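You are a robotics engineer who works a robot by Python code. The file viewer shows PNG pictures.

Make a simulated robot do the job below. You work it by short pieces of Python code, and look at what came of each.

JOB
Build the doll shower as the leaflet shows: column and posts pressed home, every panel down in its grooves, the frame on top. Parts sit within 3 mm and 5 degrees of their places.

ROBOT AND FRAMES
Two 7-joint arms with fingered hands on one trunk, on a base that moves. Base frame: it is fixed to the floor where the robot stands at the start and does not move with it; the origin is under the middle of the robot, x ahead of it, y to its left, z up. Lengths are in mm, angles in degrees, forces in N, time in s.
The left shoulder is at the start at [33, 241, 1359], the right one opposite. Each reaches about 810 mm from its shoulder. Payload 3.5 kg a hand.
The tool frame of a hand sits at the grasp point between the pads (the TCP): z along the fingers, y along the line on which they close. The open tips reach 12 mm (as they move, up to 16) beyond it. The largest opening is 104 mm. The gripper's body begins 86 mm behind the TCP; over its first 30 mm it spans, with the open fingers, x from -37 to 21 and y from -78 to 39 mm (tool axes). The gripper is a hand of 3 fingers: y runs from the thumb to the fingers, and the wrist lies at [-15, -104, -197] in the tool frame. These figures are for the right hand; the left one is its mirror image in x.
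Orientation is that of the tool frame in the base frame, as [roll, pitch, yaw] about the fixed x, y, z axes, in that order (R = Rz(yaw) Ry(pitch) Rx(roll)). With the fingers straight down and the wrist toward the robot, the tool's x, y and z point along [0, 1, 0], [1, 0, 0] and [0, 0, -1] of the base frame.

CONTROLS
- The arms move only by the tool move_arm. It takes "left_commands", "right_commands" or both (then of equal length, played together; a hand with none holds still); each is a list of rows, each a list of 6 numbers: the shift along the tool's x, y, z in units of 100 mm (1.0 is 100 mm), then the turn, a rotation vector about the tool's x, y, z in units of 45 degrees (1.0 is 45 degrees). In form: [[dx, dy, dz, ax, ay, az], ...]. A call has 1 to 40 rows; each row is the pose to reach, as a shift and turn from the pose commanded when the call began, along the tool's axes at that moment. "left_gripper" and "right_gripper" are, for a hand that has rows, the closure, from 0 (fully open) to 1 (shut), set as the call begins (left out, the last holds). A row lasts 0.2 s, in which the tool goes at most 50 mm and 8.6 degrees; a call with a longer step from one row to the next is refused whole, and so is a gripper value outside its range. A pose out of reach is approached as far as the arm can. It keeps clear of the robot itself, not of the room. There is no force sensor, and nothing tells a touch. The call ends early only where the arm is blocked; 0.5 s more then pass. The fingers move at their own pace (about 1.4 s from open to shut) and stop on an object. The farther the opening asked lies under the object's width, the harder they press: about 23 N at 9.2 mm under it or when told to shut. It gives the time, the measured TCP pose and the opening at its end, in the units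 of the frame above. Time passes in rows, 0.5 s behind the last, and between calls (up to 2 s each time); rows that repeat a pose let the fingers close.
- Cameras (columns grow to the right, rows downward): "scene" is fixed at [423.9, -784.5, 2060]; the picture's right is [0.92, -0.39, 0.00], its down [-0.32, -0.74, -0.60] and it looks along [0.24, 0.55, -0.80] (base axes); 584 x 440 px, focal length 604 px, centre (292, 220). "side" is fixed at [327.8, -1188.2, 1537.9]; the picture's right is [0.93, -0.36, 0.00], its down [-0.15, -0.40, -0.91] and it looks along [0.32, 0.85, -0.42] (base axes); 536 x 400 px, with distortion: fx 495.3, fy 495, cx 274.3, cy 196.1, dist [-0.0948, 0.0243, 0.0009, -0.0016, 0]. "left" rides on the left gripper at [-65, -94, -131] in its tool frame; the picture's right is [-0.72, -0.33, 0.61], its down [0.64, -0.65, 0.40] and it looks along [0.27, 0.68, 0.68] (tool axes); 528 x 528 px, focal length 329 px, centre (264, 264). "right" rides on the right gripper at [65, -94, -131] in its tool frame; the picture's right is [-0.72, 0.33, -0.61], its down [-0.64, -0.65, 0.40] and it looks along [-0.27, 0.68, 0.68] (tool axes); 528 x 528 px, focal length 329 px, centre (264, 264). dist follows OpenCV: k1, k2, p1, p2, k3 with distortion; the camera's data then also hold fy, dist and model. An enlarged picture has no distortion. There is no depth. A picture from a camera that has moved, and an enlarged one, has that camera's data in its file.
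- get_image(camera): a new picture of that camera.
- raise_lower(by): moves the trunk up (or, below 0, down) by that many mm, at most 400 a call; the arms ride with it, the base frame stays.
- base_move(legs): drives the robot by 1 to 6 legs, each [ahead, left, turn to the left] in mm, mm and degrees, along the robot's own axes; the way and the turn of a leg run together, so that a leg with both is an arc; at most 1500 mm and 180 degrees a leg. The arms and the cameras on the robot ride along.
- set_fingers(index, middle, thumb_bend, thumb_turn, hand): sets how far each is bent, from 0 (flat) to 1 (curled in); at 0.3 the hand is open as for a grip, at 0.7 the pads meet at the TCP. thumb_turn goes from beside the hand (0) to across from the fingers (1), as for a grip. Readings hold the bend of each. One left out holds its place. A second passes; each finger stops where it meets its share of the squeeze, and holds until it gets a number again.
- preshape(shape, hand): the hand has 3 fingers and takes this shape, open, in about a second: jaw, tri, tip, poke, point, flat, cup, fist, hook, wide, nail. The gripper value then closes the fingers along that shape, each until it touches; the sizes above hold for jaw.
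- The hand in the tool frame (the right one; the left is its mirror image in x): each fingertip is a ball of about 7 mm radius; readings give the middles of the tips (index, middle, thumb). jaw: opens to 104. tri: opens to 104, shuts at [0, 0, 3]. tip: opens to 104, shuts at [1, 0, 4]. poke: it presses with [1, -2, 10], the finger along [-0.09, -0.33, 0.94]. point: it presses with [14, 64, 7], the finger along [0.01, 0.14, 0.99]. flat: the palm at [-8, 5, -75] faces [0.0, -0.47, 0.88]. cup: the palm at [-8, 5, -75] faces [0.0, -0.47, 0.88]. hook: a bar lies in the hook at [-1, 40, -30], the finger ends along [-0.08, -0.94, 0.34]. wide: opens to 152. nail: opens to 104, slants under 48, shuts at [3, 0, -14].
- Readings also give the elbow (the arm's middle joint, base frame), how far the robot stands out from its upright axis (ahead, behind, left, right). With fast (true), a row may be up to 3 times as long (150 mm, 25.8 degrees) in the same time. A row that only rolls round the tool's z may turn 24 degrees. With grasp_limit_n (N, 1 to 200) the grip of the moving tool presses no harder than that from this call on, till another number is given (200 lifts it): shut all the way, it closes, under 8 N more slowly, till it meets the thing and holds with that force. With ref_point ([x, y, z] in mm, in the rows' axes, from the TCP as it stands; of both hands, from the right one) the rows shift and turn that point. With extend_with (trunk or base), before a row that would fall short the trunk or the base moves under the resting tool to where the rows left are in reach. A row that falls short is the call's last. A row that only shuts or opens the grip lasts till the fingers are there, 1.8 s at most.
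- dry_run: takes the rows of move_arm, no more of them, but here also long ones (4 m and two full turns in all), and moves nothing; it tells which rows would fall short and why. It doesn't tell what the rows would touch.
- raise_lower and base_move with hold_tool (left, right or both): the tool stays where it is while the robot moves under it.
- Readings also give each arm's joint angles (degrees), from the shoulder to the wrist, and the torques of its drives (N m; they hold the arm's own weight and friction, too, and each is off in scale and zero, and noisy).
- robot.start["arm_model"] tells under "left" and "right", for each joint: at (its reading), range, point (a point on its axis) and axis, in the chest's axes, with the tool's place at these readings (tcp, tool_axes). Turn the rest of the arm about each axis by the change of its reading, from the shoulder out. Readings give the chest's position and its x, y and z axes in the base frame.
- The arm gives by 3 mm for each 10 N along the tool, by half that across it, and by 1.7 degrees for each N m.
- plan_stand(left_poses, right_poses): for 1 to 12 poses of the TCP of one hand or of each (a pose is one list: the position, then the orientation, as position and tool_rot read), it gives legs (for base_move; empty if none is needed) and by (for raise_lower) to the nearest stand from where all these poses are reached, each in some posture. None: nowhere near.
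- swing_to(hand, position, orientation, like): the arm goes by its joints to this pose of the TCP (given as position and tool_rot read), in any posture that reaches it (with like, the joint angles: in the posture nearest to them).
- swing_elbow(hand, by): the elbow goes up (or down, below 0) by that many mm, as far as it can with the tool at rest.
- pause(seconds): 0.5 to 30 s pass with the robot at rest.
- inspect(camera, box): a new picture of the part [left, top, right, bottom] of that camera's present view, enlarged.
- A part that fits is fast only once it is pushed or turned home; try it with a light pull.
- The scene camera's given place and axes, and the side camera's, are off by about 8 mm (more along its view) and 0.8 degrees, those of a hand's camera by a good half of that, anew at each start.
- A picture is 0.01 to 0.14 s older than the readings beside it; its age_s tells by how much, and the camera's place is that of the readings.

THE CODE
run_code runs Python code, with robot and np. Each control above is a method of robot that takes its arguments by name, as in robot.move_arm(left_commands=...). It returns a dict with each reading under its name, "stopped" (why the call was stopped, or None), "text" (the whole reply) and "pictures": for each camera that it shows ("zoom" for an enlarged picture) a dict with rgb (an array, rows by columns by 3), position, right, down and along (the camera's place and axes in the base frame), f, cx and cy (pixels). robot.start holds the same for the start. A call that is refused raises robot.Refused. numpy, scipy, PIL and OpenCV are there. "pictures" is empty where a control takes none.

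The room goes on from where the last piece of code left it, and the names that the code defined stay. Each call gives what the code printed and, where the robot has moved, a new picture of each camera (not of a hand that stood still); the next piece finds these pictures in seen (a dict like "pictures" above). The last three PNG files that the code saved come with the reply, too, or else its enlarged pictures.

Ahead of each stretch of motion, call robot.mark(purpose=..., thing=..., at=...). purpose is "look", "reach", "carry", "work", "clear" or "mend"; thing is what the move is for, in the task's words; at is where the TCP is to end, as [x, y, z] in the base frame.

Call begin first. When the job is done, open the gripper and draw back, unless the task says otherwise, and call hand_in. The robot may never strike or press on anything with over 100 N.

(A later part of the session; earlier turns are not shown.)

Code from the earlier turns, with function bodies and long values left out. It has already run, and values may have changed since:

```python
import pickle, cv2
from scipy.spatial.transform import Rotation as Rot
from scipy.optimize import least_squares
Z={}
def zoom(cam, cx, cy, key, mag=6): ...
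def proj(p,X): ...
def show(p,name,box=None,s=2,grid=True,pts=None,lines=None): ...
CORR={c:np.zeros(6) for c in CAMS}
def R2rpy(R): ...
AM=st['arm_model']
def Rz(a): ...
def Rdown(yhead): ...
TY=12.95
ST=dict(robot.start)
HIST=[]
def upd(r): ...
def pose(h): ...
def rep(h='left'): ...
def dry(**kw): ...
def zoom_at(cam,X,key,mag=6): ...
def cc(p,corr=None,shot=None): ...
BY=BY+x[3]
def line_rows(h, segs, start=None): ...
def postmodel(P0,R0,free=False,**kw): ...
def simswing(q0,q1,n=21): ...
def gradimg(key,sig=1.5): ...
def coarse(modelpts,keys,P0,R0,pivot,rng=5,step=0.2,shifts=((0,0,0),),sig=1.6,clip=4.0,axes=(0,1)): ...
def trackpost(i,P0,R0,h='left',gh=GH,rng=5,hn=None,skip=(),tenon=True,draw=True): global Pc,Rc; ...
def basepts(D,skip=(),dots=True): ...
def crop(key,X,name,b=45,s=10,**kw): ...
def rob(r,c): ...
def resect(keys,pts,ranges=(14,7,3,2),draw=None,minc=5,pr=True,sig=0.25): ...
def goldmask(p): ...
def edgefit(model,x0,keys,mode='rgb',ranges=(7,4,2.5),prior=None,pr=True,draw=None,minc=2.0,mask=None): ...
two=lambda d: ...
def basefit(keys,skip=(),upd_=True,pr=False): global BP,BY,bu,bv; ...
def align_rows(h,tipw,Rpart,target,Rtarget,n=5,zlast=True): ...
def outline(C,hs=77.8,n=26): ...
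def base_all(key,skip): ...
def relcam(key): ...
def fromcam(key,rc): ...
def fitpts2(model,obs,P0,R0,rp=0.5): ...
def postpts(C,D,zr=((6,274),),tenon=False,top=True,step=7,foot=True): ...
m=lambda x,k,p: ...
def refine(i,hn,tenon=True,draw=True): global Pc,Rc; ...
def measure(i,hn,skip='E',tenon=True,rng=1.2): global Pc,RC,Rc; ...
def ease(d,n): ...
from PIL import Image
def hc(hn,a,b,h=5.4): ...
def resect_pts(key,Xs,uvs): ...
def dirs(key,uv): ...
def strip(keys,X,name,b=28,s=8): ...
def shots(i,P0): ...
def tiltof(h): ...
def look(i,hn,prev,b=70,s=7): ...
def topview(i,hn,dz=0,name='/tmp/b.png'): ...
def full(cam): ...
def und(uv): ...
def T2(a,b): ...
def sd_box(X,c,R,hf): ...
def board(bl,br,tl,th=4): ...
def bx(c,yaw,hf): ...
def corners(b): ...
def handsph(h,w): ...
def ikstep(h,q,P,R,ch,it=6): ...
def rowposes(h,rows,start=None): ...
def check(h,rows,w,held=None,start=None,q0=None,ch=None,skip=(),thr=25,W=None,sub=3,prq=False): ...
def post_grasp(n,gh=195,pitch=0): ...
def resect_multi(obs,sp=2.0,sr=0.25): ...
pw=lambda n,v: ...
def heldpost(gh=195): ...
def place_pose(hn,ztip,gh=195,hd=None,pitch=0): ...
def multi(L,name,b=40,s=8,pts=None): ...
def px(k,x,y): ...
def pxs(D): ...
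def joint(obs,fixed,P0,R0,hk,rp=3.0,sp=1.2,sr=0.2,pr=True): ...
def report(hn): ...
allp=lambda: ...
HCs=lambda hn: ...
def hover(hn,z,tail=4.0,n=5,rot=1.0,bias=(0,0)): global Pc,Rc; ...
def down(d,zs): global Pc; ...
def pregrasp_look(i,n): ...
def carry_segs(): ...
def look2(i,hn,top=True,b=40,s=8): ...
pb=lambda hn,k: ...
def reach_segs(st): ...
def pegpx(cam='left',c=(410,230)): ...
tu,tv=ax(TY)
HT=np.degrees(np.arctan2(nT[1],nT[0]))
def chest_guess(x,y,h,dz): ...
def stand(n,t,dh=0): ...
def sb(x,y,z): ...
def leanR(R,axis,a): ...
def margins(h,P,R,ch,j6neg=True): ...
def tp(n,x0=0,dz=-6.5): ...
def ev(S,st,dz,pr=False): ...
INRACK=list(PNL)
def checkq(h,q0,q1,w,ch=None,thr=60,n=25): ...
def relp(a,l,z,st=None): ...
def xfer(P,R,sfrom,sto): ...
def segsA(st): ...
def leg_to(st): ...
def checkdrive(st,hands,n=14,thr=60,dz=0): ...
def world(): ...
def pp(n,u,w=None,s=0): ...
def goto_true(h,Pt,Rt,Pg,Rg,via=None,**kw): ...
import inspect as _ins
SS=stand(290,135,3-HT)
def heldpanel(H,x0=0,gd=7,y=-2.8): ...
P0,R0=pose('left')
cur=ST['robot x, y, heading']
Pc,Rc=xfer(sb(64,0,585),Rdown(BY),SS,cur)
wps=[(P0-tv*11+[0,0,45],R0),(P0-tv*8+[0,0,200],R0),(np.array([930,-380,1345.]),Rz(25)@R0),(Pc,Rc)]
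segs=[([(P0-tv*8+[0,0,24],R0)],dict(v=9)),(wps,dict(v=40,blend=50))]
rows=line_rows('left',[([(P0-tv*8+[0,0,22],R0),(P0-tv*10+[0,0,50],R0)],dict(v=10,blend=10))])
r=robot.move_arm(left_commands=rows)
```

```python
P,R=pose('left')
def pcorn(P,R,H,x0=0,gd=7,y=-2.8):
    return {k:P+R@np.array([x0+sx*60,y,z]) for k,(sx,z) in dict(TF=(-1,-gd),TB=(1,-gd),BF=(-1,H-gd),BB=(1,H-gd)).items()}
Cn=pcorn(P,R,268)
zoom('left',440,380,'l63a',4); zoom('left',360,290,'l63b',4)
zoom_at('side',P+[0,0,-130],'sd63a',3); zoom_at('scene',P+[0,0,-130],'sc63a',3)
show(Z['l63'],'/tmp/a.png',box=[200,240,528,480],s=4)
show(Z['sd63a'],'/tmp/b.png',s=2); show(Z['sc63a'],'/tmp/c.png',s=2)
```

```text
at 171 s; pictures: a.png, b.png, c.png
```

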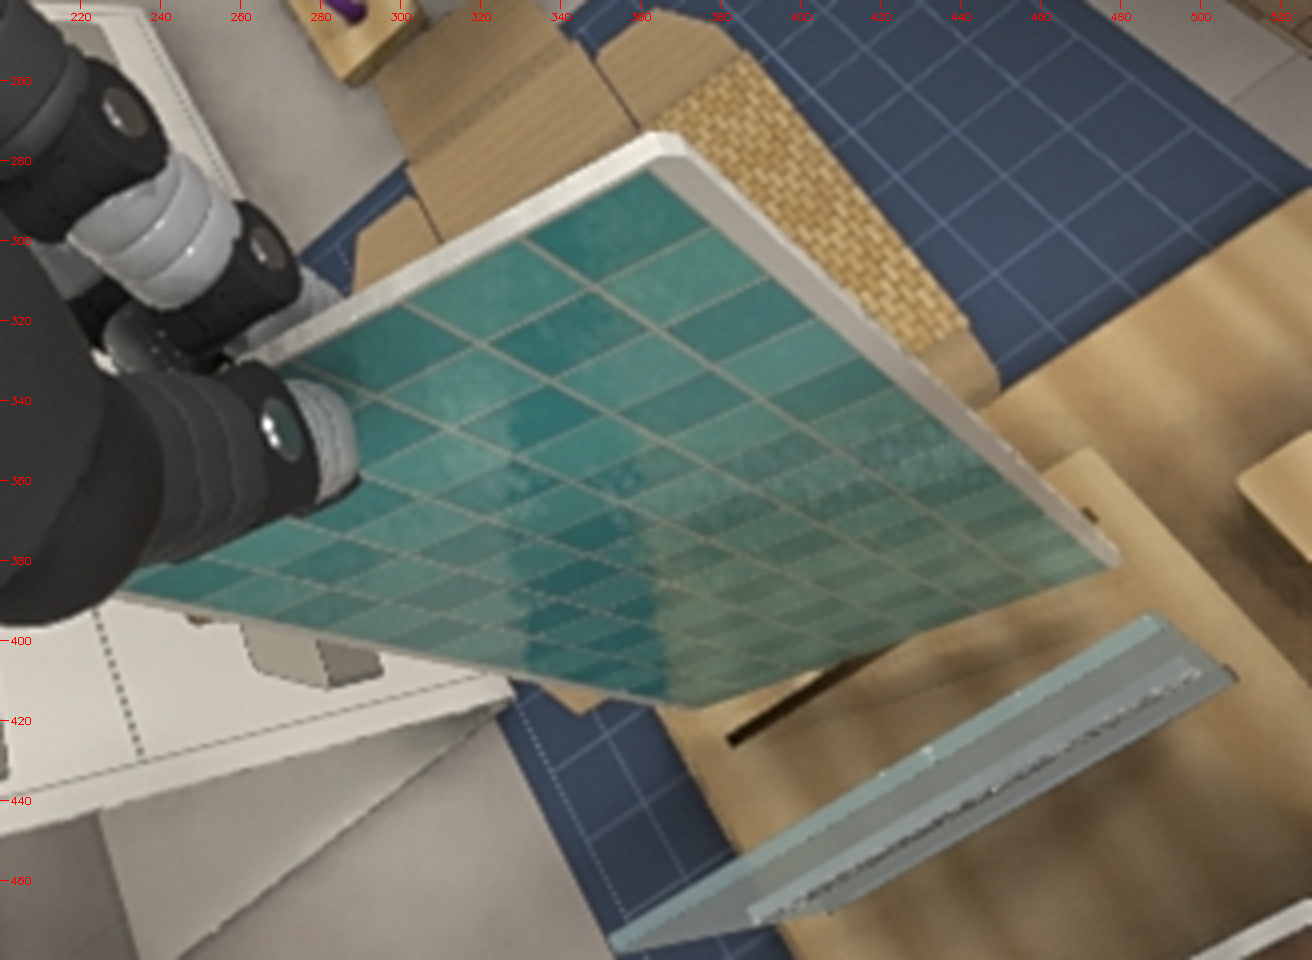

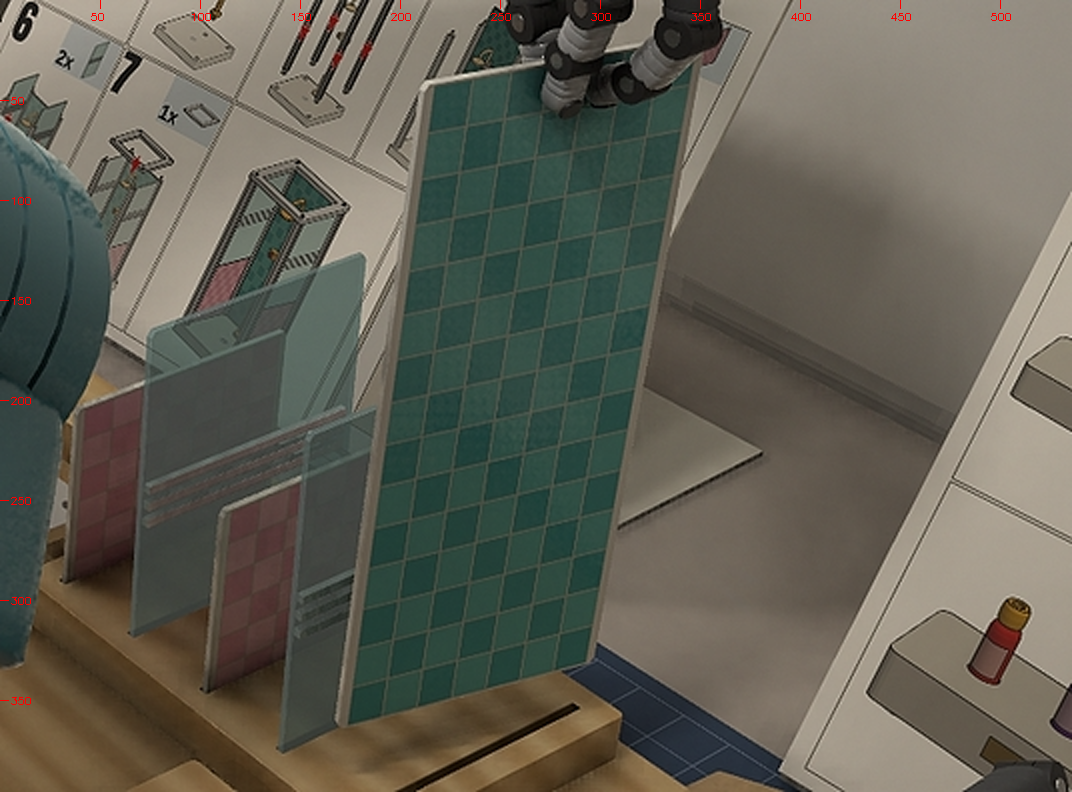

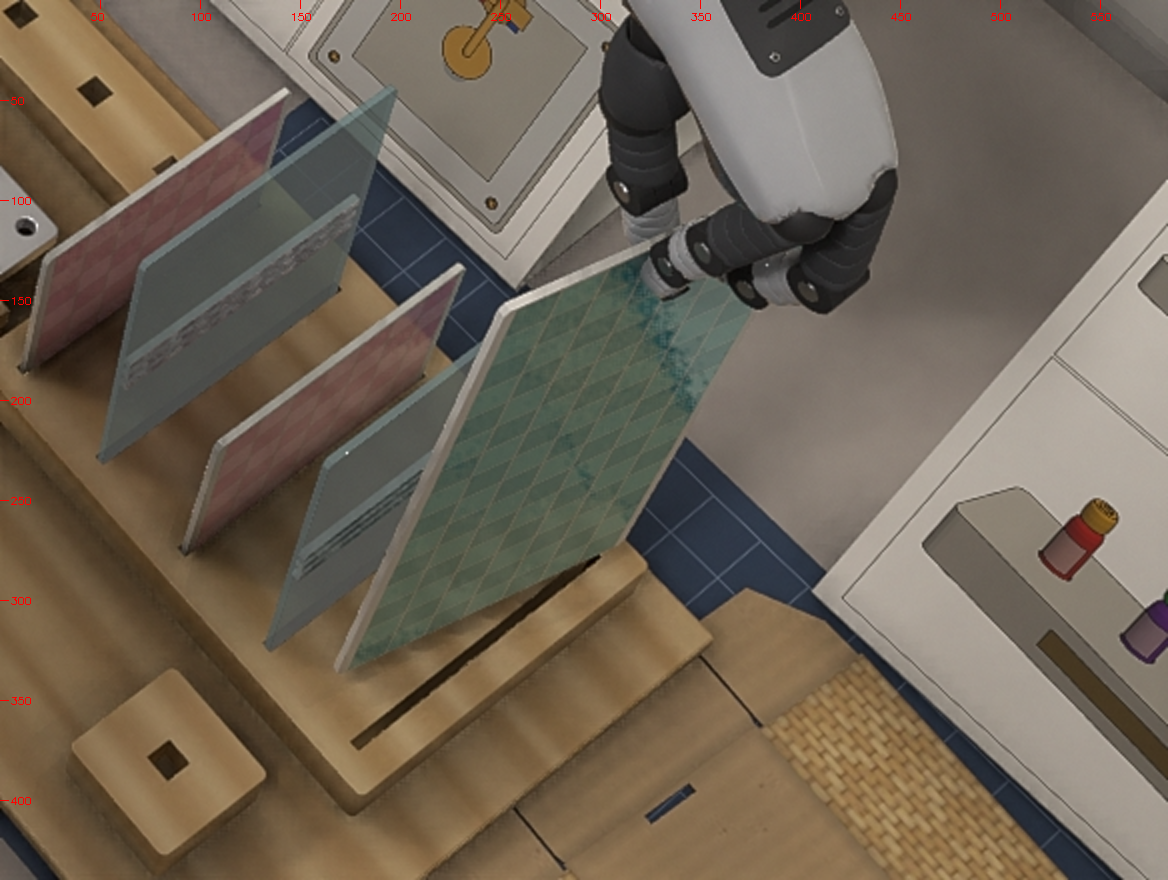

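```python
r=robot.get_image(camera='left'); print([k for k in r]); 
if 'left_fingertips' in r: print(r['left_fingertips'], r.get('clock'))
print([ (h_.get('clock'),h_.get('left_fingertips'),h_.get('left_bend')) for h_ in HIST[-4:]] if isinstance(HIST[-1],dict) else type(HIST[-1]))
zoom('left',478,380,'l63a',6); zoom('left',368,278,'l63b',6); zoom('left',374,414,'l63c',6)
im=np.hstack([Z[k]['rgb'][164:364,164:364] for k in ['l63a','l63b','l63c']])
show(im,'/tmp/a.png',s=3)
for k in ['l63a','l63b','l63c']: print({a:(np.round(b,2) if a!='rgb' else b.shape) for a,b in Z[k].items() if a not in('cam',) and not isinstance(b,str)})
```

```text
['stopped', 'text', 'taken', 'pictures']
[(165.3, [[-6.9, 26.3, 4.4], [10.8, 24.8, 3.3], [0.8, -26.6, 3.1]], [0.56, 0.56, 0.56, 1.0]), (167.6, [[-6.7, 21.2, 4.1], [10.8, 20.1, 3.9], [-0.1, -21.9, 3.1]], [0.59, 0.6, 0.6, 1.0]), (169.4, [[-5.5, 3.3, 4.0], [11.2, 4.9, 3.2], [0.2, -9.7, 3.2]], [0.69, 0.71, 0.69, 1.0]), (171.3, [[-5.5, 1.5, 3.8], [9.6, 6.2, 3.4], [0.4, -10.5, 2.2]], [0.7, 0.71, 0.69, 1.0])]
{'position': array([ 839.8, -372.3, 1241.7]), 'right': array([-0.77,  0.16, -0.61]), 'down': array([ 0.48,  0.78, -0.4 ]), 'along': array([ 0.41, -0.61, -0.68]), 'f': np.float64(1973.4), 'cx': np.float64(-1020.0), 'cy': np.float64(-432.0), 'age_s': np.float64(0.04), 'rgb': (528, 528, 3)}
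{'position': array([ 839.8, -372.3, 1241.7]), 'right': array([-0.77,  0.16, -0.61]), 'down': array([ 0.48,  0.78, -0.4 ]), 'along': array([ 0.41, -0.61, -0.68]), 'f': np.float64(1973.4), 'cx': np.float64(-360.0), 'cy': np.float64(180.0), 'age_s': np.float64(0.04), 'rgb': (528, 528, 3)}
{'position': array([ 839.8, -372.3, 1241.7]), 'right': array([-0.77,  0.16, -0.61]), 'down': array([ 0.48,  0.78, -0.4 ]), 'along': array([ 0.41, -0.61, -0.68]), 'f': np.float64(1973.4), 'cx': np.float64(-396.0), 'cy': np.float64(-636.0), 'age_s': np.float64(0.04), 'rgb': (528, 528, 3)}
at 171 s; pictures: a.png
```

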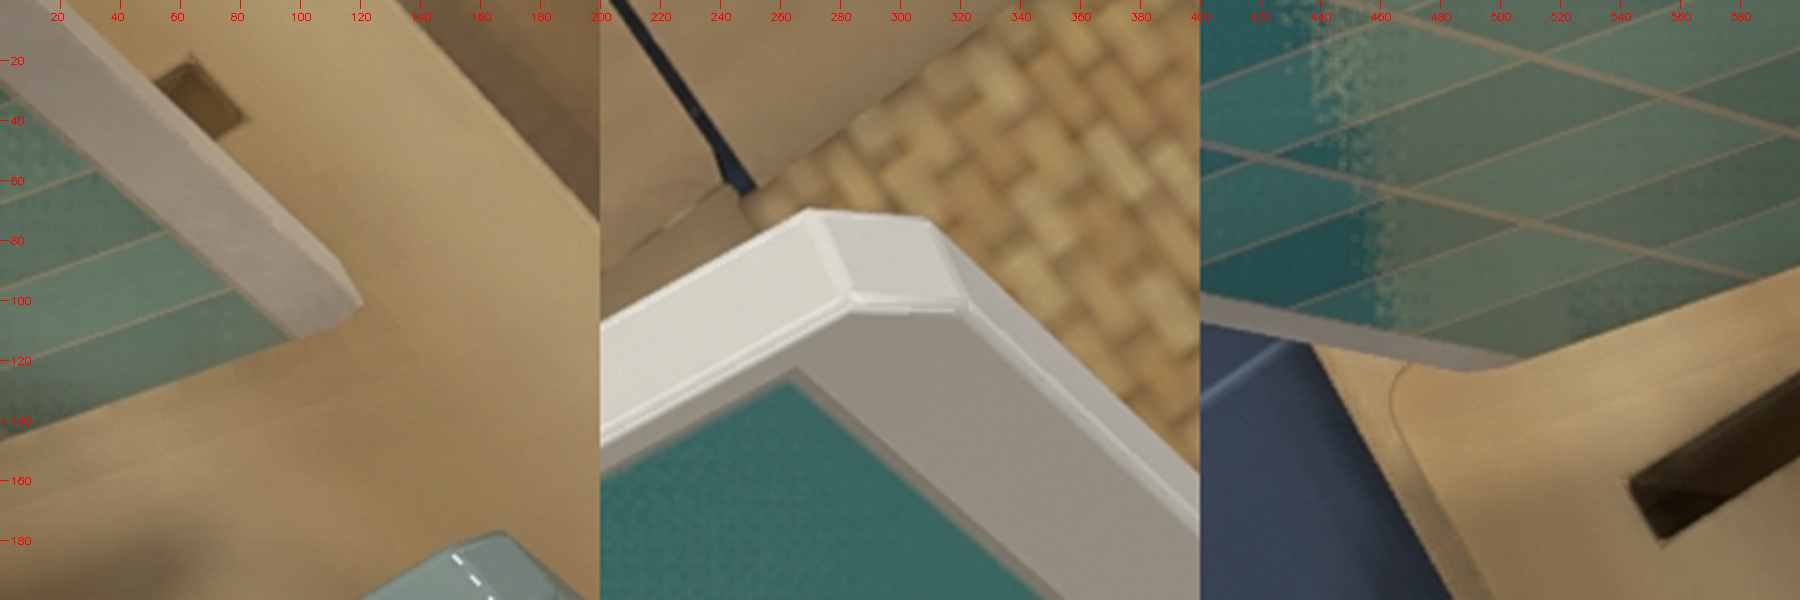

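```python
def pm(c,H):
    # c=(sx, sy, 'b'|'t', 'e'|'s'): e = chamfer vertex on the horizontal edge, s = on the side edge
    sx,sy,tb_,es=c
    x=sx*(58 if es=='e' else 60); z=0 if es=='e' else 2
    return np.array([x,sy*1.5,z if tb_=='b' else H-z],float)
def pfit(obs,P0,R0,H,fitH=False,wts=None,pr=True,prior=None):
    cams={k:cc(Z[k]) for k,_,_ in obs}
    def un(x): return P0+x[:3], Rot.from_rotvec(np.radians(x[3:6])).as_matrix()@R0, H+(x[6] if fitH else 0)
    def f(x):
        P,R,Hh=un(x); o=[]
        for k,c,uv in obs:
            X=P+R@(pm(c,Hh) if isinstance(c[2],str) else np.array(c,float)); p=cams[k]
            d=np.linalg.norm(X-p['position'])/p['f']
            o+=list((np.ravel(proj(p,X))-uv)*d*(wts or {}).get(k[:2],1))
        o+=list(x*0.002)
        if prior is not None: o+=list(prior(P,R,Hh))
        return np.array(o)
    s=least_squares(f,np.zeros(7)); P,R,Hh=un(s.x)
    if pr: print('res',np.round(s.fun[:2*len(obs)].reshape(-1,2),2).tolist(),'H %.1f'%Hh)
    return P,R,Hh
P,R=pose('left')
Rp0=R@np.diag([1,-1,-1.]); Pp0=P+R@np.array([0,-2.8,261])
o63=[('l63a',(-1,1,'b','s'),(284.7,265)),('l63a',(-1,1,'b','e'),(276.7,273)),('l63a',(-1,-1,'b','s'),(277.7,251.3)),
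('l63b',(-1,1,'t','e'),(247.7,266)),('l63b',(-1,1,'t','s'),(286,267.7)),('l63b',(-1,-1,'t','e'),(232.7,233.7)),('l63b',(-1,-1,'t','s'),(274.3,237.3)),
('l63c',(1,1,'b','e'),(259.3,288)),('l63c',(1,1,'b','s'),(249,287.3)),
('sd63a',(-1,-1,'t','s'),(214.5,47.5)),('sd63a',(-1,-1,'b','s'),(174.5,361)),('sd63a',(1,-1,'b','s'),(297.5,327.5))]
Pp,Rp,Hh=pfit(o63,Pp0,Rp0,268,True,wts={'sd':0.4})
print(Pp,R2rpy(Rp)); print('in tool: bottom',R.T@(Pp-P),'top',R.T@(Pp+Rp[:,2]*Hh-P),'rot',np.degrees(Rot.from_matrix(Rp0.T@Rp).as_rotvec()))
Xs=[Pp+Rp@pm(c,Hh) for c in [(-1,-1,'t','s'),(-1,-1,'b','s'),(1,-1,'b','s')]]
zoom_at('side',Xs[0],'sd63b');zoom_at('side',(Xs[1]+Xs[2])/2,'sd63c');zoom_at('scene',Xs[0],'sc63b');zoom_at('scene',(Xs[1]+Xs[2])/2,'sc63c')
allv=np.array([Pp+Rp@pm((a,b,c,d),Hh) for a in(-1,1) for b in(-1,1) for c in 'bt' for d in 'es'])
multi([('sd63b',Xs[0]),('sd63c',Xs[1]),('sd63c',Xs[2])],'/tmp/a.png',b=25,s=10,pts=allv)
multi([('sc63b',Xs[0]),('sc63c',Xs[1]),('sc63c',Xs[2])],'/tmp/b.png',b=25,s=10,pts=allv)
```

```text
res [[0.35, 0.43], [-0.17, 0.08], [-0.39, -0.46], [0.19, 0.25], [0.09, -0.1], [0.17, 0.16], [-0.21, -0.33], [0.74, -0.34], [-0.02, 0.33], [0.53, -0.2], [-0.29, -0.24], [1.61, -0.35]] H 274.2
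[ 922.65 -445.41  841.43] [0.56 0.34 1.01]
in tool: bottom [ -0.38  -1.94 269.18] top [ 1.16 -0.42 -4.98] rot [  0.29   0.35 -11.69]
at 171 s; pictures: a.png, b.png
```

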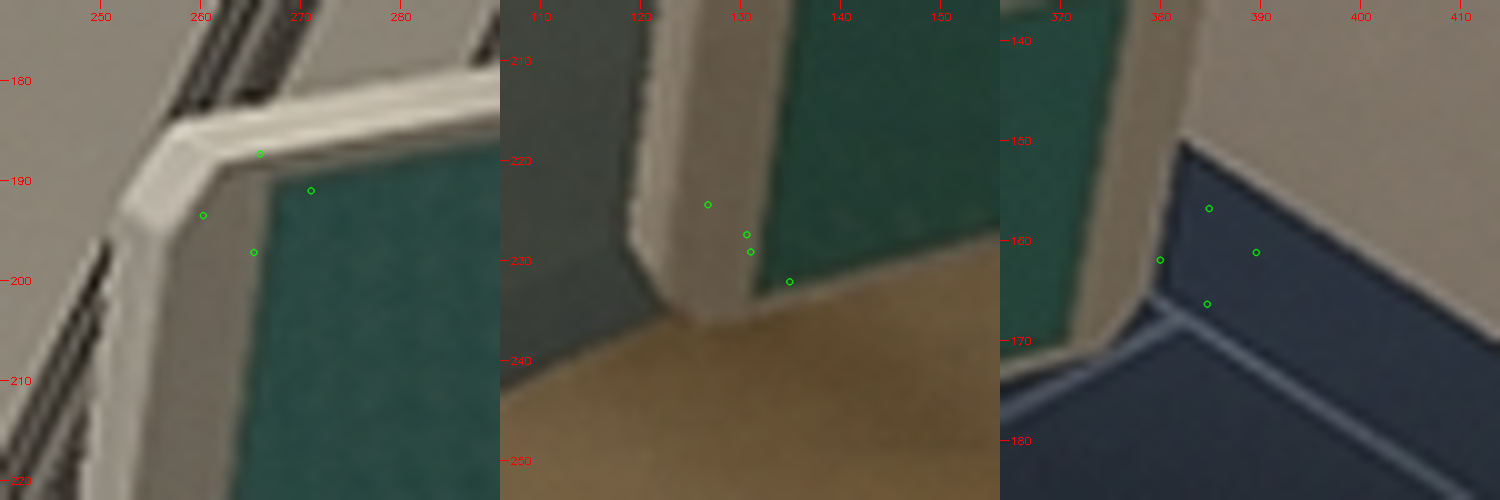

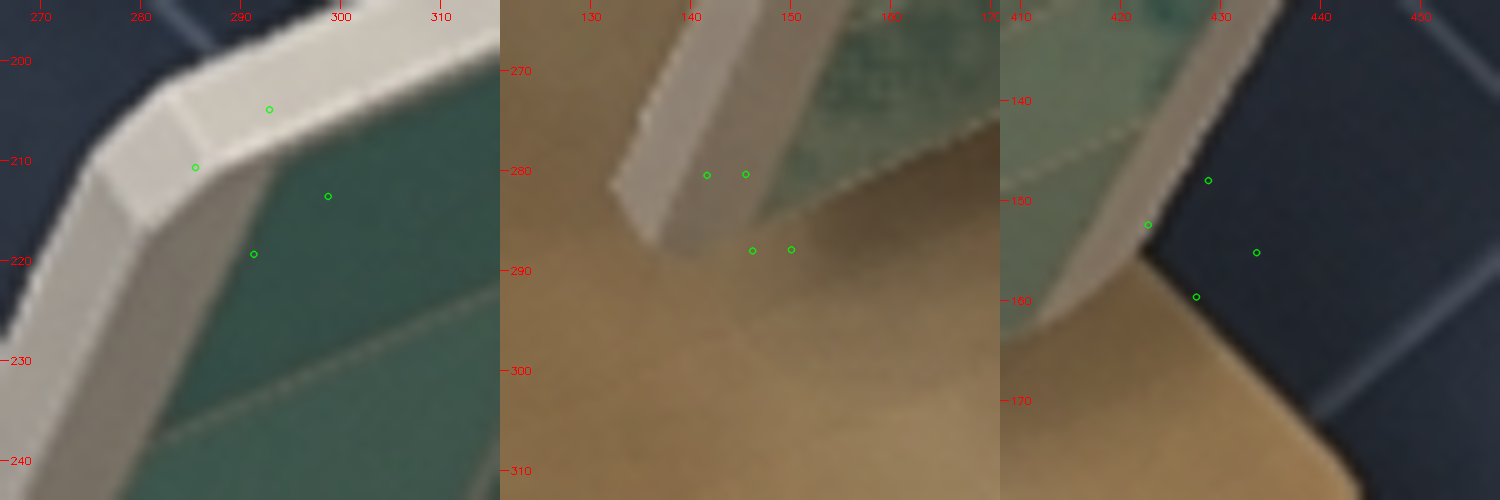

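```python
MONT={}
def mont(L,name,b=40,s=6,pts=None,lines=None,cols=None):
    tiles=[];org=[]
    for key,X in L:
        p=cc(Z[key]); uv=np.ravel(proj(p,np.array(X,float))) if len(X)==3 else np.array(X,float)
        Hh,Ww=Z[key]['rgb'].shape[:2]
        x0=int(np.clip(int(uv[0])-b,0,Ww-2*b)); y0=int(np.clip(int(uv[1])-b,0,Hh-2*b))
        t=cv2.resize(np.ascontiguousarray(Z[key]['rgb'][y0:y0+2*b,x0:x0+2*b]),None,fx=s,fy=s,interpolation=cv2.INTER_CUBIC)
        if lines is not None:
            for A,B in lines:
                a=(np.ravel(proj(p,A))-[x0,y0])*s; c=(np.ravel(proj(p,B))-[x0,y0])*s
                if np.abs(a).max()<2e4 and np.abs(c).max()<2e4: cv2.line(t,tuple(int(round(v)) for v in a),tuple(int(round(v)) for v in c),(255,0,255),1,cv2.LINE_AA)
        if pts is not None:
            for Q in pts:
                a=(np.ravel(proj(p,Q))-[x0,y0])*s
                if np.abs(a).max()<2e4: cv2.circle(t,tuple(int(round(v)) for v in a),3,(0,255,0),1,cv2.LINE_AA)
        cv2.putText(t,key,(4,14),0,0.45,(255,255,0),1,cv2.LINE_AA)
        tiles.append(t); org.append((key,x0,y0))
    cols=cols or len(tiles)
    while len(tiles)%cols: tiles.append(tiles[0]*0)
    Image.fromarray(np.vstack([np.hstack(tiles[i:i+cols]) for i in range(0,len(tiles),cols)])).save(name)
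    MONT[name[5]]=(org,2*b*s,s,cols)
def mp(m,x,y):
    org,T_,s,cols=MONT[m]; i=int(y//T_)*cols+int(x//T_); key,x0,y0=org[i]
    return key,np.array([x0+(x%T_)/s,y0+(y%T_)/s])
def picks(m,L): 
    out=[]
    for c,x,y in L:
        k,uv=mp(m,x,y); out.append((k,c,uv))
    return out
mont([('sd63b',Xs[0]),('sd63c',Xs[1]),('sd63c',Xs[2])],'/tmp/a.png',b=25,s=10,pts=allv)
mont([('sc63b',Xs[0]),('sc63c',Xs[1]),('sc63c',Xs[2])],'/tmp/b.png',b=25,s=10,pts=allv)
of=picks('a',[((-1,1,'t','e'),180,121),((-1,1,'t','s'),120,205),((-1,-1,'t','e'),222,163),((-1,-1,'t','s'),165,238),((-1,1,'b','s'),628,238),((-1,-1,'b','s'),665,292),((-1,-1,'b','e'),700,327),((1,-1,'b','s'),1153,285),((1,-1,'b','e'),1100,347)])
of+=picks('b',[((-1,1,'t','e'),165,85),((-1,1,'t','s'),90,158),((-1,-1,'t','e'),215,168),((-1,-1,'t','s'),145,233),((-1,1,'b','s'),611,182),((-1,-1,'b','s'),650,245),((-1,-1,'b','e'),690,256),((1,-1,'b','s'),1138,255),((1,-1,'b','e'),1070,313)])
Pf,Rf,Hf=pfit(of,Pp,Rp,274,True); print(Pf,R2rpy(Rf))
Pl,Rl_,_=pfit(o63[:9],Pp,Rp,Hf); print(Pl,R2rpy(Rl_))
print('in tool: bottom',R.T@(Pl-P),'top',R.T@(Pl+Rl_[:,2]*Hf-P),'rot',np.degrees(Rot.from_matrix(Rp0.T@Rl_).as_rotvec()))
print(CORR)
```

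```text
res [[-0.29, 0.47], [-0.17, -0.32], [0.02, 0.28], [0.03, -0.19], [-0.47, 0.33], [-0.23, 0.05], [-0.08, -0.16], [0.17, 0.13], [0.34, -0.31], [0.05, 0.04], [0.08, -0.41], [0.31, 0.15], [0.19, -0.06], [-0.33, 0.06], [-0.09, 0.52], [-0.13, 0.06], [0.13, -0.04], [0.44, -0.57]] H 277.3
[ 920.11 -443.24  838.67] [0.62 0.35 1.2 ]
res [[0.42, 0.43], [-0.12, 0.06], [-0.33, -0.47], [0.11, 0.3], [0.09, -0.06], [0.05, 0.12], [-0.25, -0.37], [0.39, -0.35], [-0.36, 0.33]] H 277.3
[ 922.57 -445.3   842.36] [0.11 0.2  0.98]
in tool: bottom [ -0.44  -2.07 268.25] top [ 0.9  -2.82 -9.08] rot [ -0.18   0.26 -11.72]
{'scene': array([ 1.73, -0.74, -1.24,  0.62, -0.7 ,  0.34]), 'side': array([-2.27, -4.46, -5.01, -0.2 , -0.29, -0.39]), 'left': array([ 1.26, -2.75,  3.59, -0.32,  0.17,  0.08]), 'right': array([ 2.47,  0.7 , -1.07,  0.  , -0.19,  0.27])}
at 171 s; pictures: a.png, b.png
```

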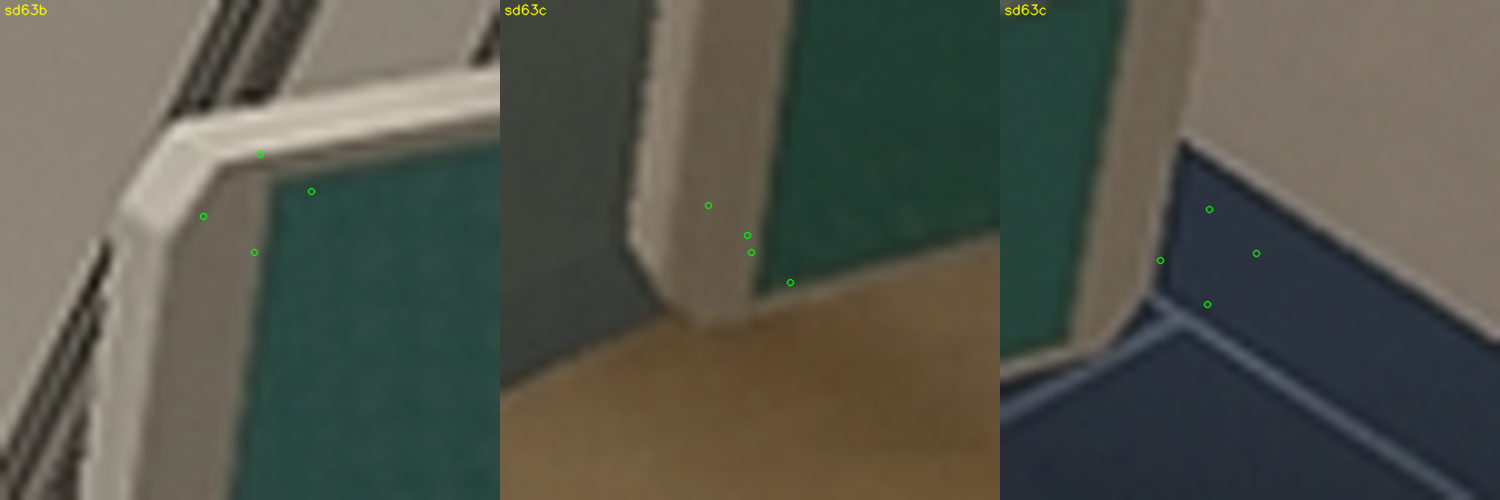

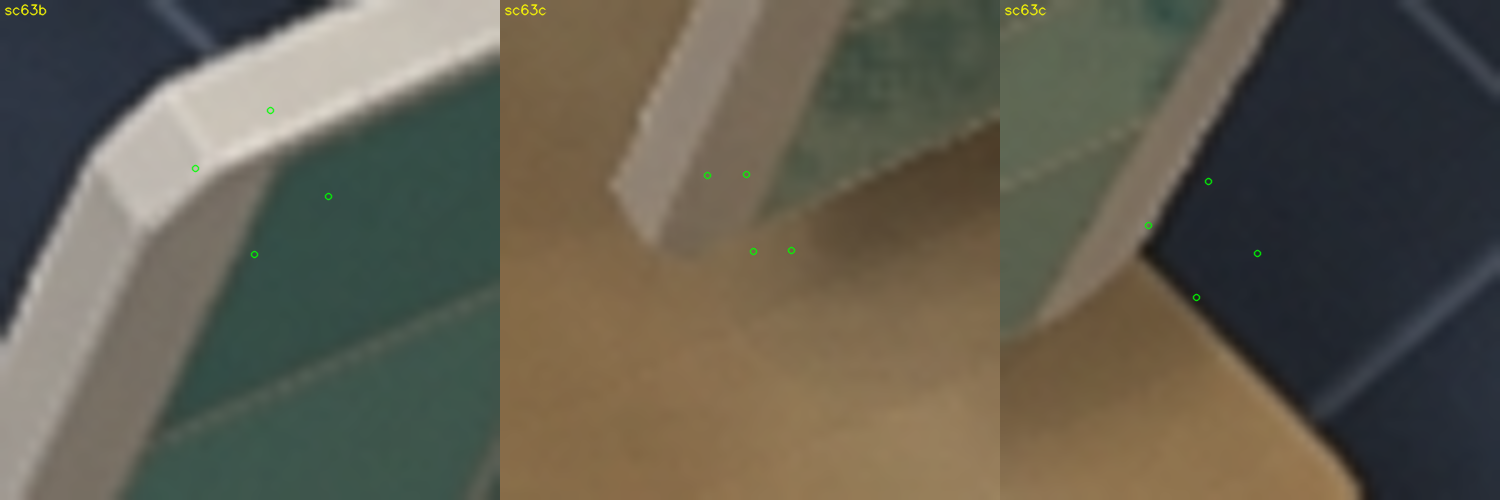

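```python
GH_=277.3
INH={'left':(R.T@(Pl-P),R.T@Rl_,GH_)}
def heldp(h):
    o,Ri,H=INH[h]
    return np.array([list(o+Ri@np.array([x,0,z]))+[1.5] for x in np.linspace(-58.5,58.5,9) for z in np.linspace(1.5,H-1.5,max(3,int(H/15)))])
P0,R0=pose('left')
Pc,Rc=xfer(sb(62,0,590),Rdown(BY+11.7),SS,ST['robot x, y, heading']); print(Pc,R2rpy(Rc))
wps=[(P0+[0,0,160],R0),(np.array([930,-380,1355.]),Rz(30)@R0),(Pc,Rc)]
rows=line_rows('left',[(wps,dict(v=40,blend=50))]); print(len(rows))
check('left',rows,3,heldp('left'),skip=('tray',),prq=True,thr=45)
dry(left=rows)
S2={'gTop':('left',sb(62,0,590),Rdown(BY+11.7)),'gMid':('left',sb(62,0,430),Rdown(BY+11.7)),'gBot':('left',sb(62,0,268),Rdown(BY+11.7))}
ev(S2,SS,-130,True)
print([ (j['range']) for j in AM['left']['joints']] if 'joints' in AM['left'] else AM['left'].keys())
```

```text
[ 940.56 -171.31 1390.35] [180.     0.   110.67]
20
    3 [ 923. -448. 1180.] [101.  -4. -64.  59.  98. -82. -28.] el [ 719. -178. 1267.] err 0.0
    6 [ 925. -433. 1280.] [114.  -7. -61.  45. 102. -89. -26.] el [ 704. -199. 1334.] err 0.0
    9 [ 929. -386. 1340.] [122.  -2. -62.  46.  99. -90.  -9.] el [ 685. -176. 1372.] err 0.0
    12 [ 933. -323. 1364.] [126.   6. -66.  53.  93. -92.  10.] el [ 667. -138. 1388.] err 0.0
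    15 [ 936. -256. 1376.] [129.  12. -71.  56.  87. -95.  26.] el [ 650. -112. 1398.] err 0.0
    18 [ 940. -190. 1387.] [132.  14. -77.  52.  82. -99.  37.] el [ 638. -105. 1410.] err 0.0
    20 [ 941. -171. 1390.] [ 133.   14.  -80.   50.   81. -100.   39.] el [ 636. -107. 1414.] err 0.0
check 20 rows: glass2/held 27@1 | q end [ 133.   14.  -80.   50.   81. -100.   39.] err 0.0
dry: every row is in reach
left fingertips at the last pose, as now bent (base frame): [[946.0, -178.0, 1388.0], [944.0, -162.0, 1389.0], [932.0, -176.0, 1389.0]]
    gTop [ 144.   13. -105.   50.  104.  -89.   39.] el [ 497.  503. 1445.] 26
    gMid [ 130.   29. -101.   87.   86.  -80.   63.] el [ 519.  583. 1377.] 35
    gBot [105.  34. -94. 100.  61. -78.  74.] el [ 547.  609. 1264.] 37
dict_keys(['at', 'range', 'point', 'axis', 'slides', 'tcp', 'tool_axes'])
at 171 s; pictures: scene, side
```

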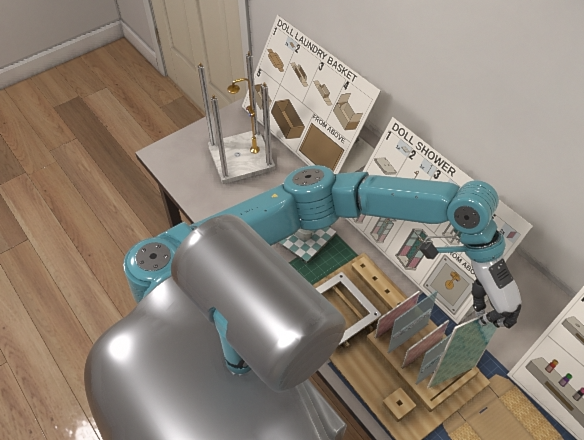

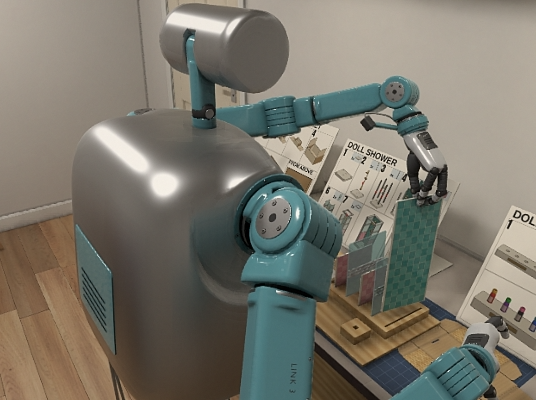

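```python
robot.mark(purpose='carry',thing='green back panel',at=[float(v) for v in np.round(Pc)])
r=robot.move_arm(left_commands=rows); upd(r); rep('left'); rep('right')
print(AM['left']['range'])
```

```text
t 175.8 left [940.7, -172.6, 1391.4] [-179.9, -0.3, 110.4] w 0.0 
  q [140.9, 13.1, -98.9, 48.6, 97.8, -91.7, 38.7] tq [12.86, 0.99, 3.92, -1.92, -0.72, 0.73, 0.11] elbow [614.9, -113.1, 1438.3] 
  tips [[-5.5, 1.5, 3.8], [10.6, 6.6, 2.3], [0.1, -10.0, 2.8]] base [429.1, -459.9, 15.6] chest [464.4, -450.3, 1233.5] [0.103, 0.0283, 0.9943]
t 175.8 right [892.1, -749.9, 942.1] [149.2, 25.9, 125.7] w 103.5 
  q [-35.3, 27.6, 35.2, 131.9, 67.1, -33.9, -53.5] tq [-1.41, 5.56, 3.57, 4.29, 0.34, 0.76, 0.04] elbow [440.5, -866.1, 1018.1] 
  tips [[6.1, 58.4, 3.5], [-10.5, 59.2, 4.1], [0.0, -58.7, 2.0]] base [429.1, -459.9, 15.6] chest [464.4, -450.3, 1233.5] [0.103, 0.0283, 0.9943]
[[-66.0, 170.0], [-23.0, 147.0], [-147.0, 147.0], [2.0, 144.0], [-164.0, 164.0], [-115.0, 115.0], [-172.0, 172.0]]
at 176 s; pictures: scene, left, side
```

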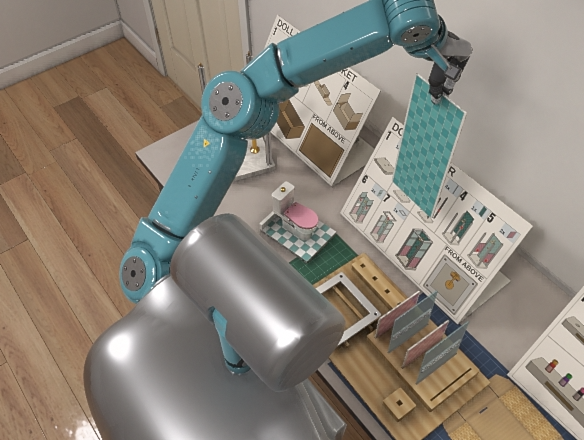

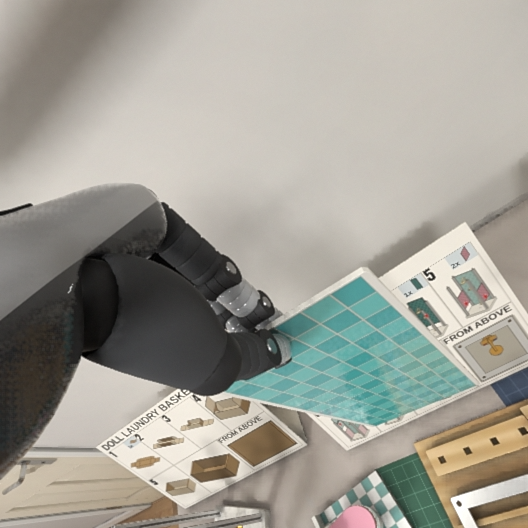

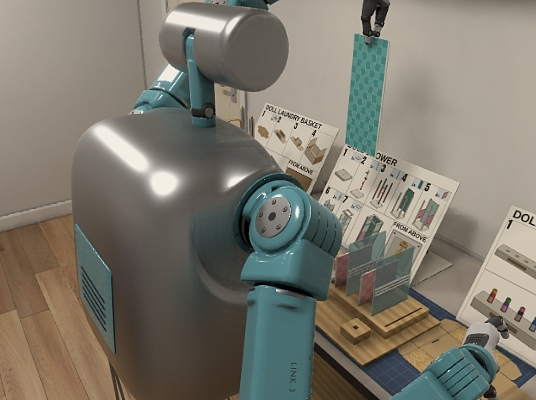

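```python
def pverts(P,R,H): return np.array([P+R@pm((a,b,c,d),H) for a in(-1,1) for b in(-1,1) for c in 'bt' for d in 'es'])
def inworld(h):
    P,R=pose(h); o,Ri,H=INH[h]; return P+R@o,R@Ri,H
Pp,Rp,H=inworld('left')
cs=[(-1,1,'t','s'),(-1,1,'b','s'),(1,1,'b','s')]
Xs=[Pp+Rp@pm(c,H) for c in cs]
for k,X in zip('abc',Xs): zoom_at('left',X,'l64'+k)
mont([('l64'+k,X) for k,X in zip('abc',Xs)],'/tmp/a.png',b=100,s=3,pts=pverts(Pp,Rp,H))
```

```text
at 176 s; pictures: a.png
```

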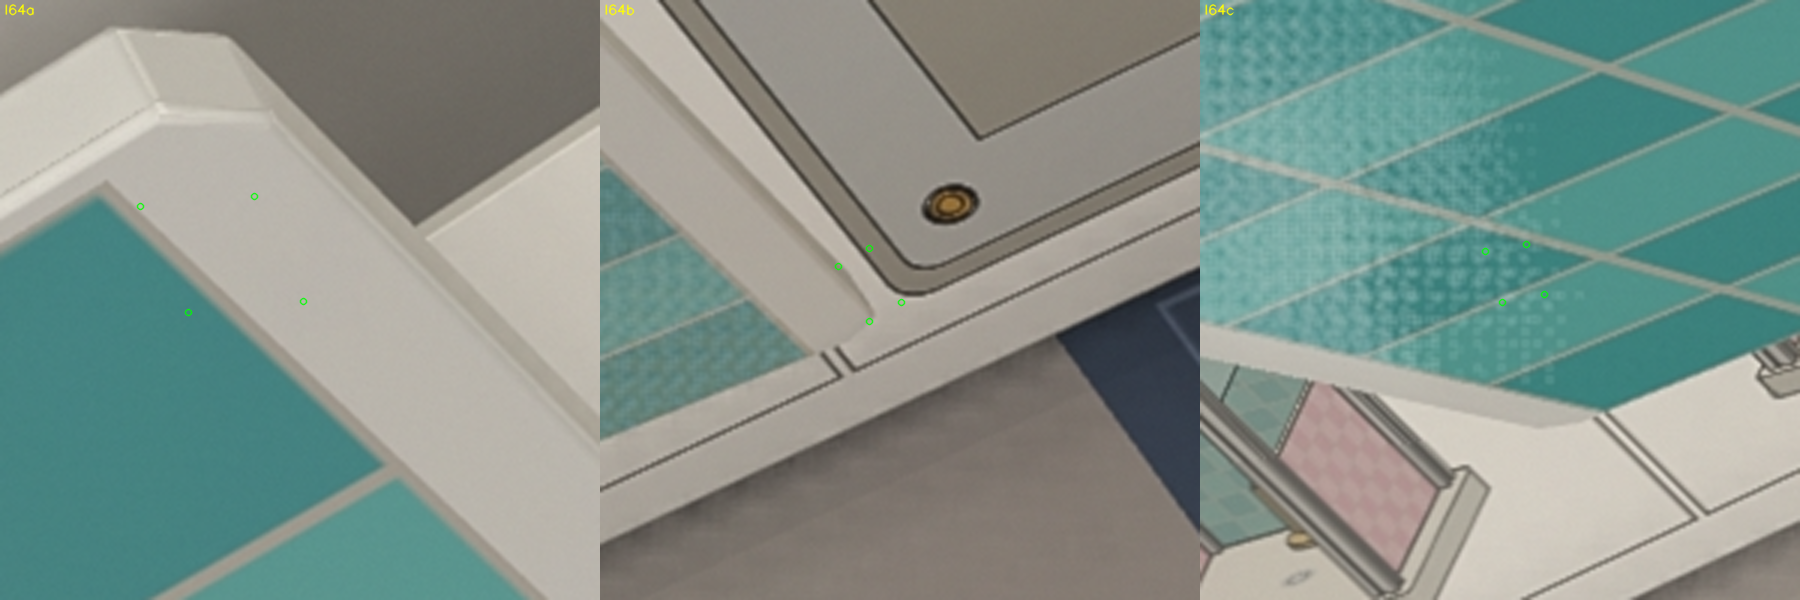

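```python
def setinh(h,Pp,Rp,H,pr=True):
    P,R=pose(h); INH[h]=(R.T@(Pp-P),R.T@Rp,H)
    if pr: print('in tool: bottom',np.round(INH[h][0],2),'top',np.round(R.T@(Pp+Rp[:,2]*H-P),2),'rot',np.round(np.degrees(Rot.from_matrix(np.diag([1,-1,-1.])@INH[h][1]).as_rotvec()),2))
o=picks('a',[((-1,1,'t','e'),159,112),((-1,1,'t','s'),272,115),((-1,-1,'t','e'),116,27),((-1,-1,'t','s'),232,36),((-1,1,'b','s'),874,318),((-1,1,'b','e'),848,342),((-1,-1,'b','s'),850,277),((1,1,'b','e'),1570,425),((1,1,'b','s'),1535,427)])
Pl,Rl_,_=pfit(o,Pp,Rp,H); setinh('left',Pl,Rl_,H); print(Pl,R2rpy(Rl_))
```

```text
res [[0.18, 0.32], [0.07, -0.01], [-0.02, 0.08], [-0.23, -0.39], [0.33, 0.35], [0.04, 0.15], [-0.39, -0.47], [0.23, -0.25], [-0.21, 0.23]] H 277.3
in tool: bottom [  1.94  -5.25 270.36] top [-0.42 -0.12 -6.89] rot [ 1.1  -0.41 -8.46]
[ 934.16 -171.45 1121.07] [  1.26  -0.61 101.94]
at 176 s; pictures: none, as the robot has not moved
```

```python
Pp,Rp,H=inworld('left')
Xt=Pp+Rp[:,2]*H
zoom_at('scene',Xt,'sc64a',6); zoom_at('side',Xt,'sd64a',6); zoom_at('scene',Pp,'sc64b',6); zoom_at('side',Pp,'sd64b',6)
mont([('sc64a',Xt),('sd64a',Xt),('sc64b',Pp),('sd64b',Pp)],'/tmp/b.png',b=190,s=2,pts=pverts(Pp,Rp,H),cols=2)
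```

```text
at 176 s; pictures: b.png
```

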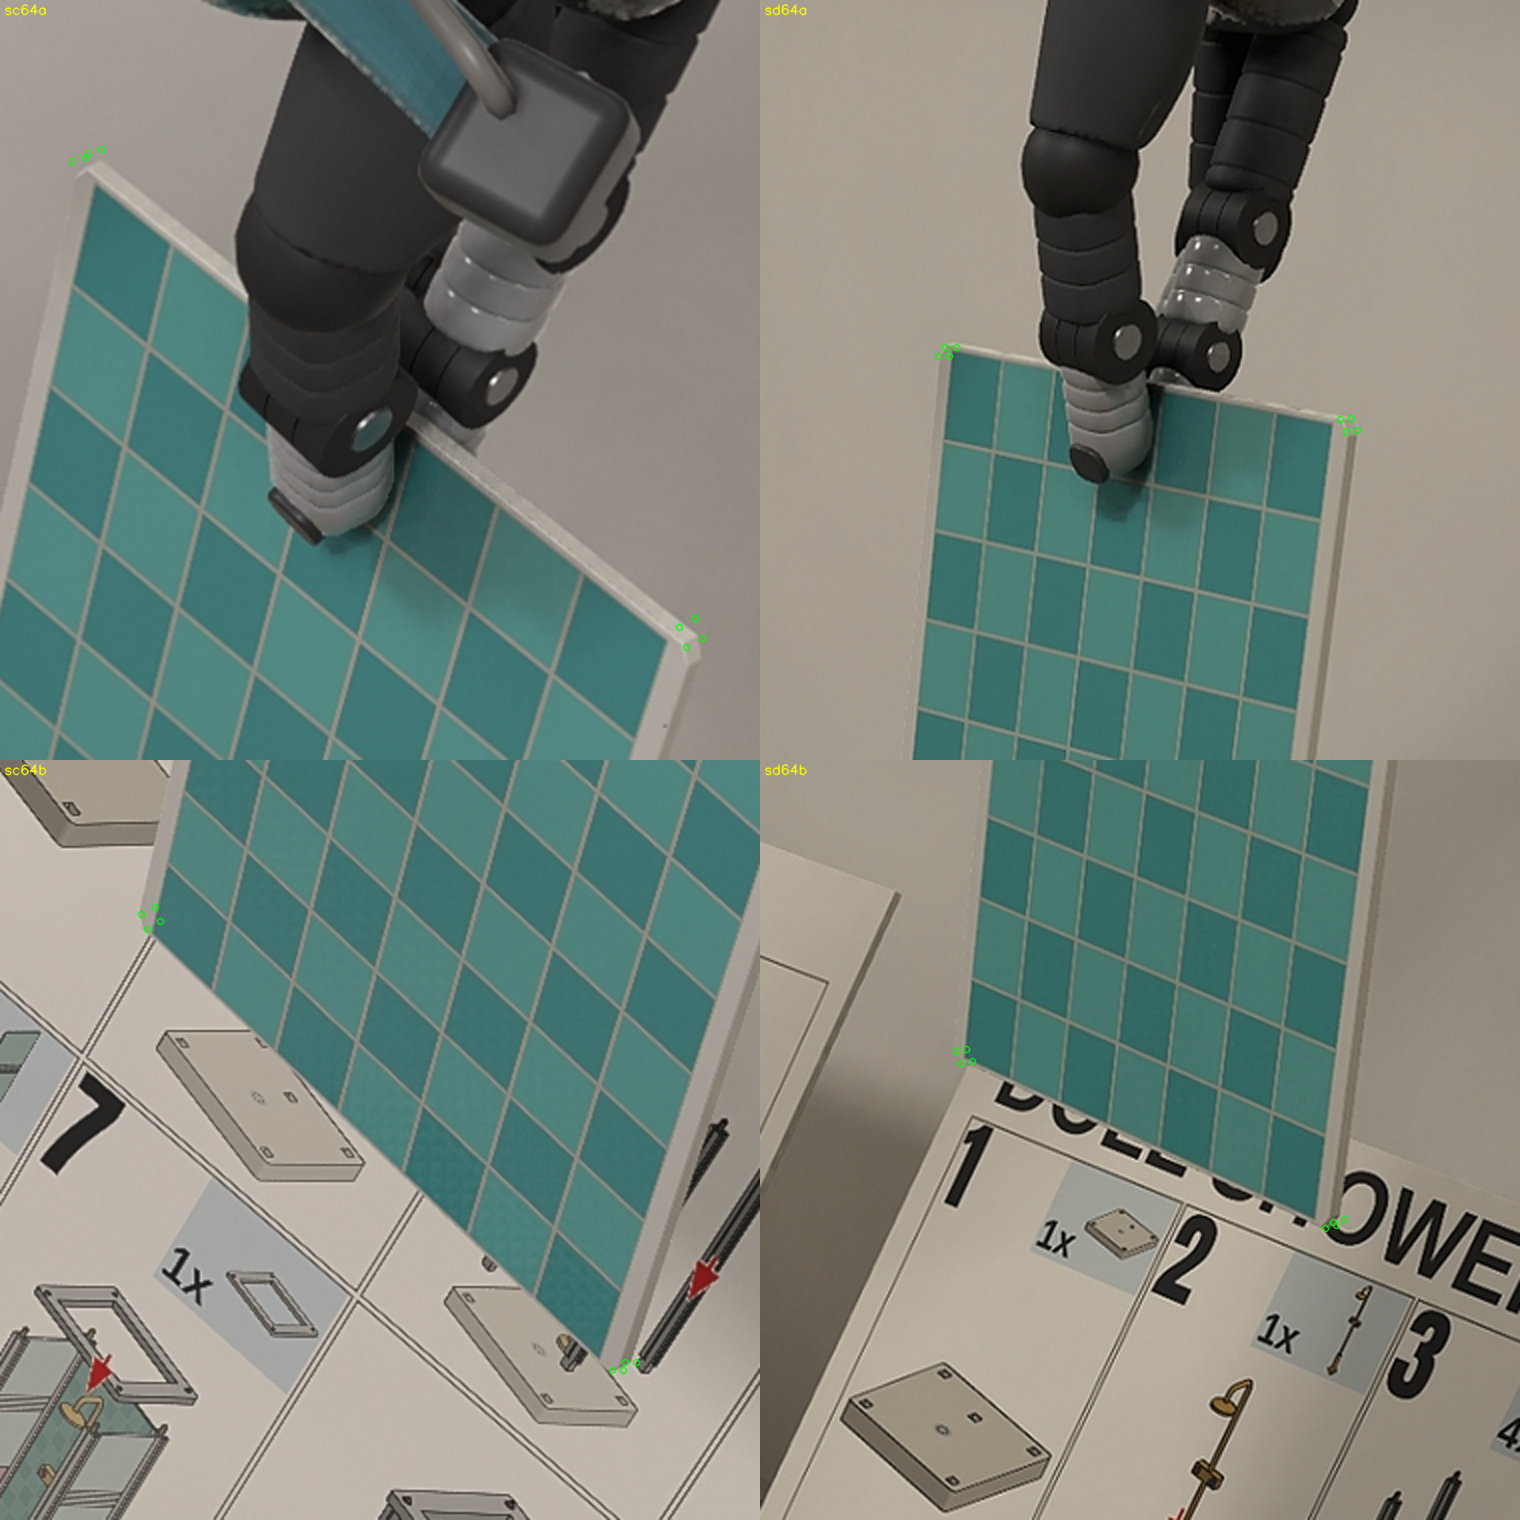

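```python
W=world()
def clr(h,P,R,w,names,W=None):
    W=W or world(); S_,lab=handsph(h,w); X=P+S_[:,:3]@R.T; out={}
    for n in names:
        d=sd_box(X,W[n])-S_[:,3] if _ins.signature(sd_box).parameters.__len__()==2 else sd_box(X,*W[n])-S_[:,3]
        i=np.argmin(d); out[n]=(round(float(d[i]),1),lab[i])
    return out
for lean in (0,6,10,14):
    for w in (3,14,22):
        Rg=leanR(Rdown(TY+90),tu,-lean); Pg=tp('pink1',-28,-8)
        print(lean,w,clr('right',Pg,Rg,w,['glass1','pink1','tray','lfS']), np.round(Rg[:,2]@tv,2))
```

```text
0 3 {'glass1': (-7.6, 'thumb'), 'pink1': (-2.3, 'finger'), 'tray': (69.9, 'finger'), 'lfS': (164.4, 'finger')} 0.0
0 14 {'glass1': (-9.2, 'thumb'), 'pink1': (2.5, 'finger'), 'tray': (69.9, 'finger'), 'lfS': (164.3, 'finger')} 0.0
0 22 {'glass1': (-10.7, 'thumb'), 'pink1': (6.8, 'finger'), 'tray': (69.9, 'finger'), 'lfS': (164.2, 'finger')} 0.0
6 3 {'glass1': (-2.1, 'thumb'), 'pink1': (-2.8, 'finger'), 'tray': (69.1, 'finger'), 'lfS': (164.0, 'finger')} -0.1
6 14 {'glass1': (-3.7, 'thumb'), 'pink1': (2.0, 'finger'), 'tray': (68.6, 'finger'), 'lfS': (163.6, 'finger')} -0.1
6 22 {'glass1': (-5.2, 'thumb'), 'pink1': (6.3, 'finger'), 'tray': (68.2, 'finger'), 'lfS': (163.3, 'finger')} -0.1
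10 3 {'glass1': (1.7, 'thumb'), 'pink1': (-3.1, 'finger'), 'tray': (68.6, 'finger'), 'lfS': (163.7, 'finger')} -0.17
10 14 {'glass1': (0.1, 'thumb'), 'pink1': (1.7, 'finger'), 'tray': (67.8, 'finger'), 'lfS': (163.2, 'finger')} -0.17
10 22 {'glass1': (-1.3, 'thumb'), 'pink1': (5.9, 'finger'), 'tray': (67.1, 'finger'), 'lfS': (162.7, 'finger')} -0.17
14 3 {'glass1': (5.6, 'thumb'), 'pink1': (-3.4, 'finger'), 'tray': (68.1, 'finger'), 'lfS': (163.5, 'finger')} -0.24
14 14 {'glass1': (4.1, 'thumb'), 'pink1': (1.3, 'finger'), 'tray': (67.0, 'finger'), 'lfS': (162.8, 'finger')} -0.24
14 22 {'glass1': (2.8, 'thumb'), 'pink1': (5.5, 'finger'), 'tray': (66.0, 'finger'), 'lfS': (162.2, 'finger')} -0.24
at 176 s; pictures: none, as the robot has not moved
```

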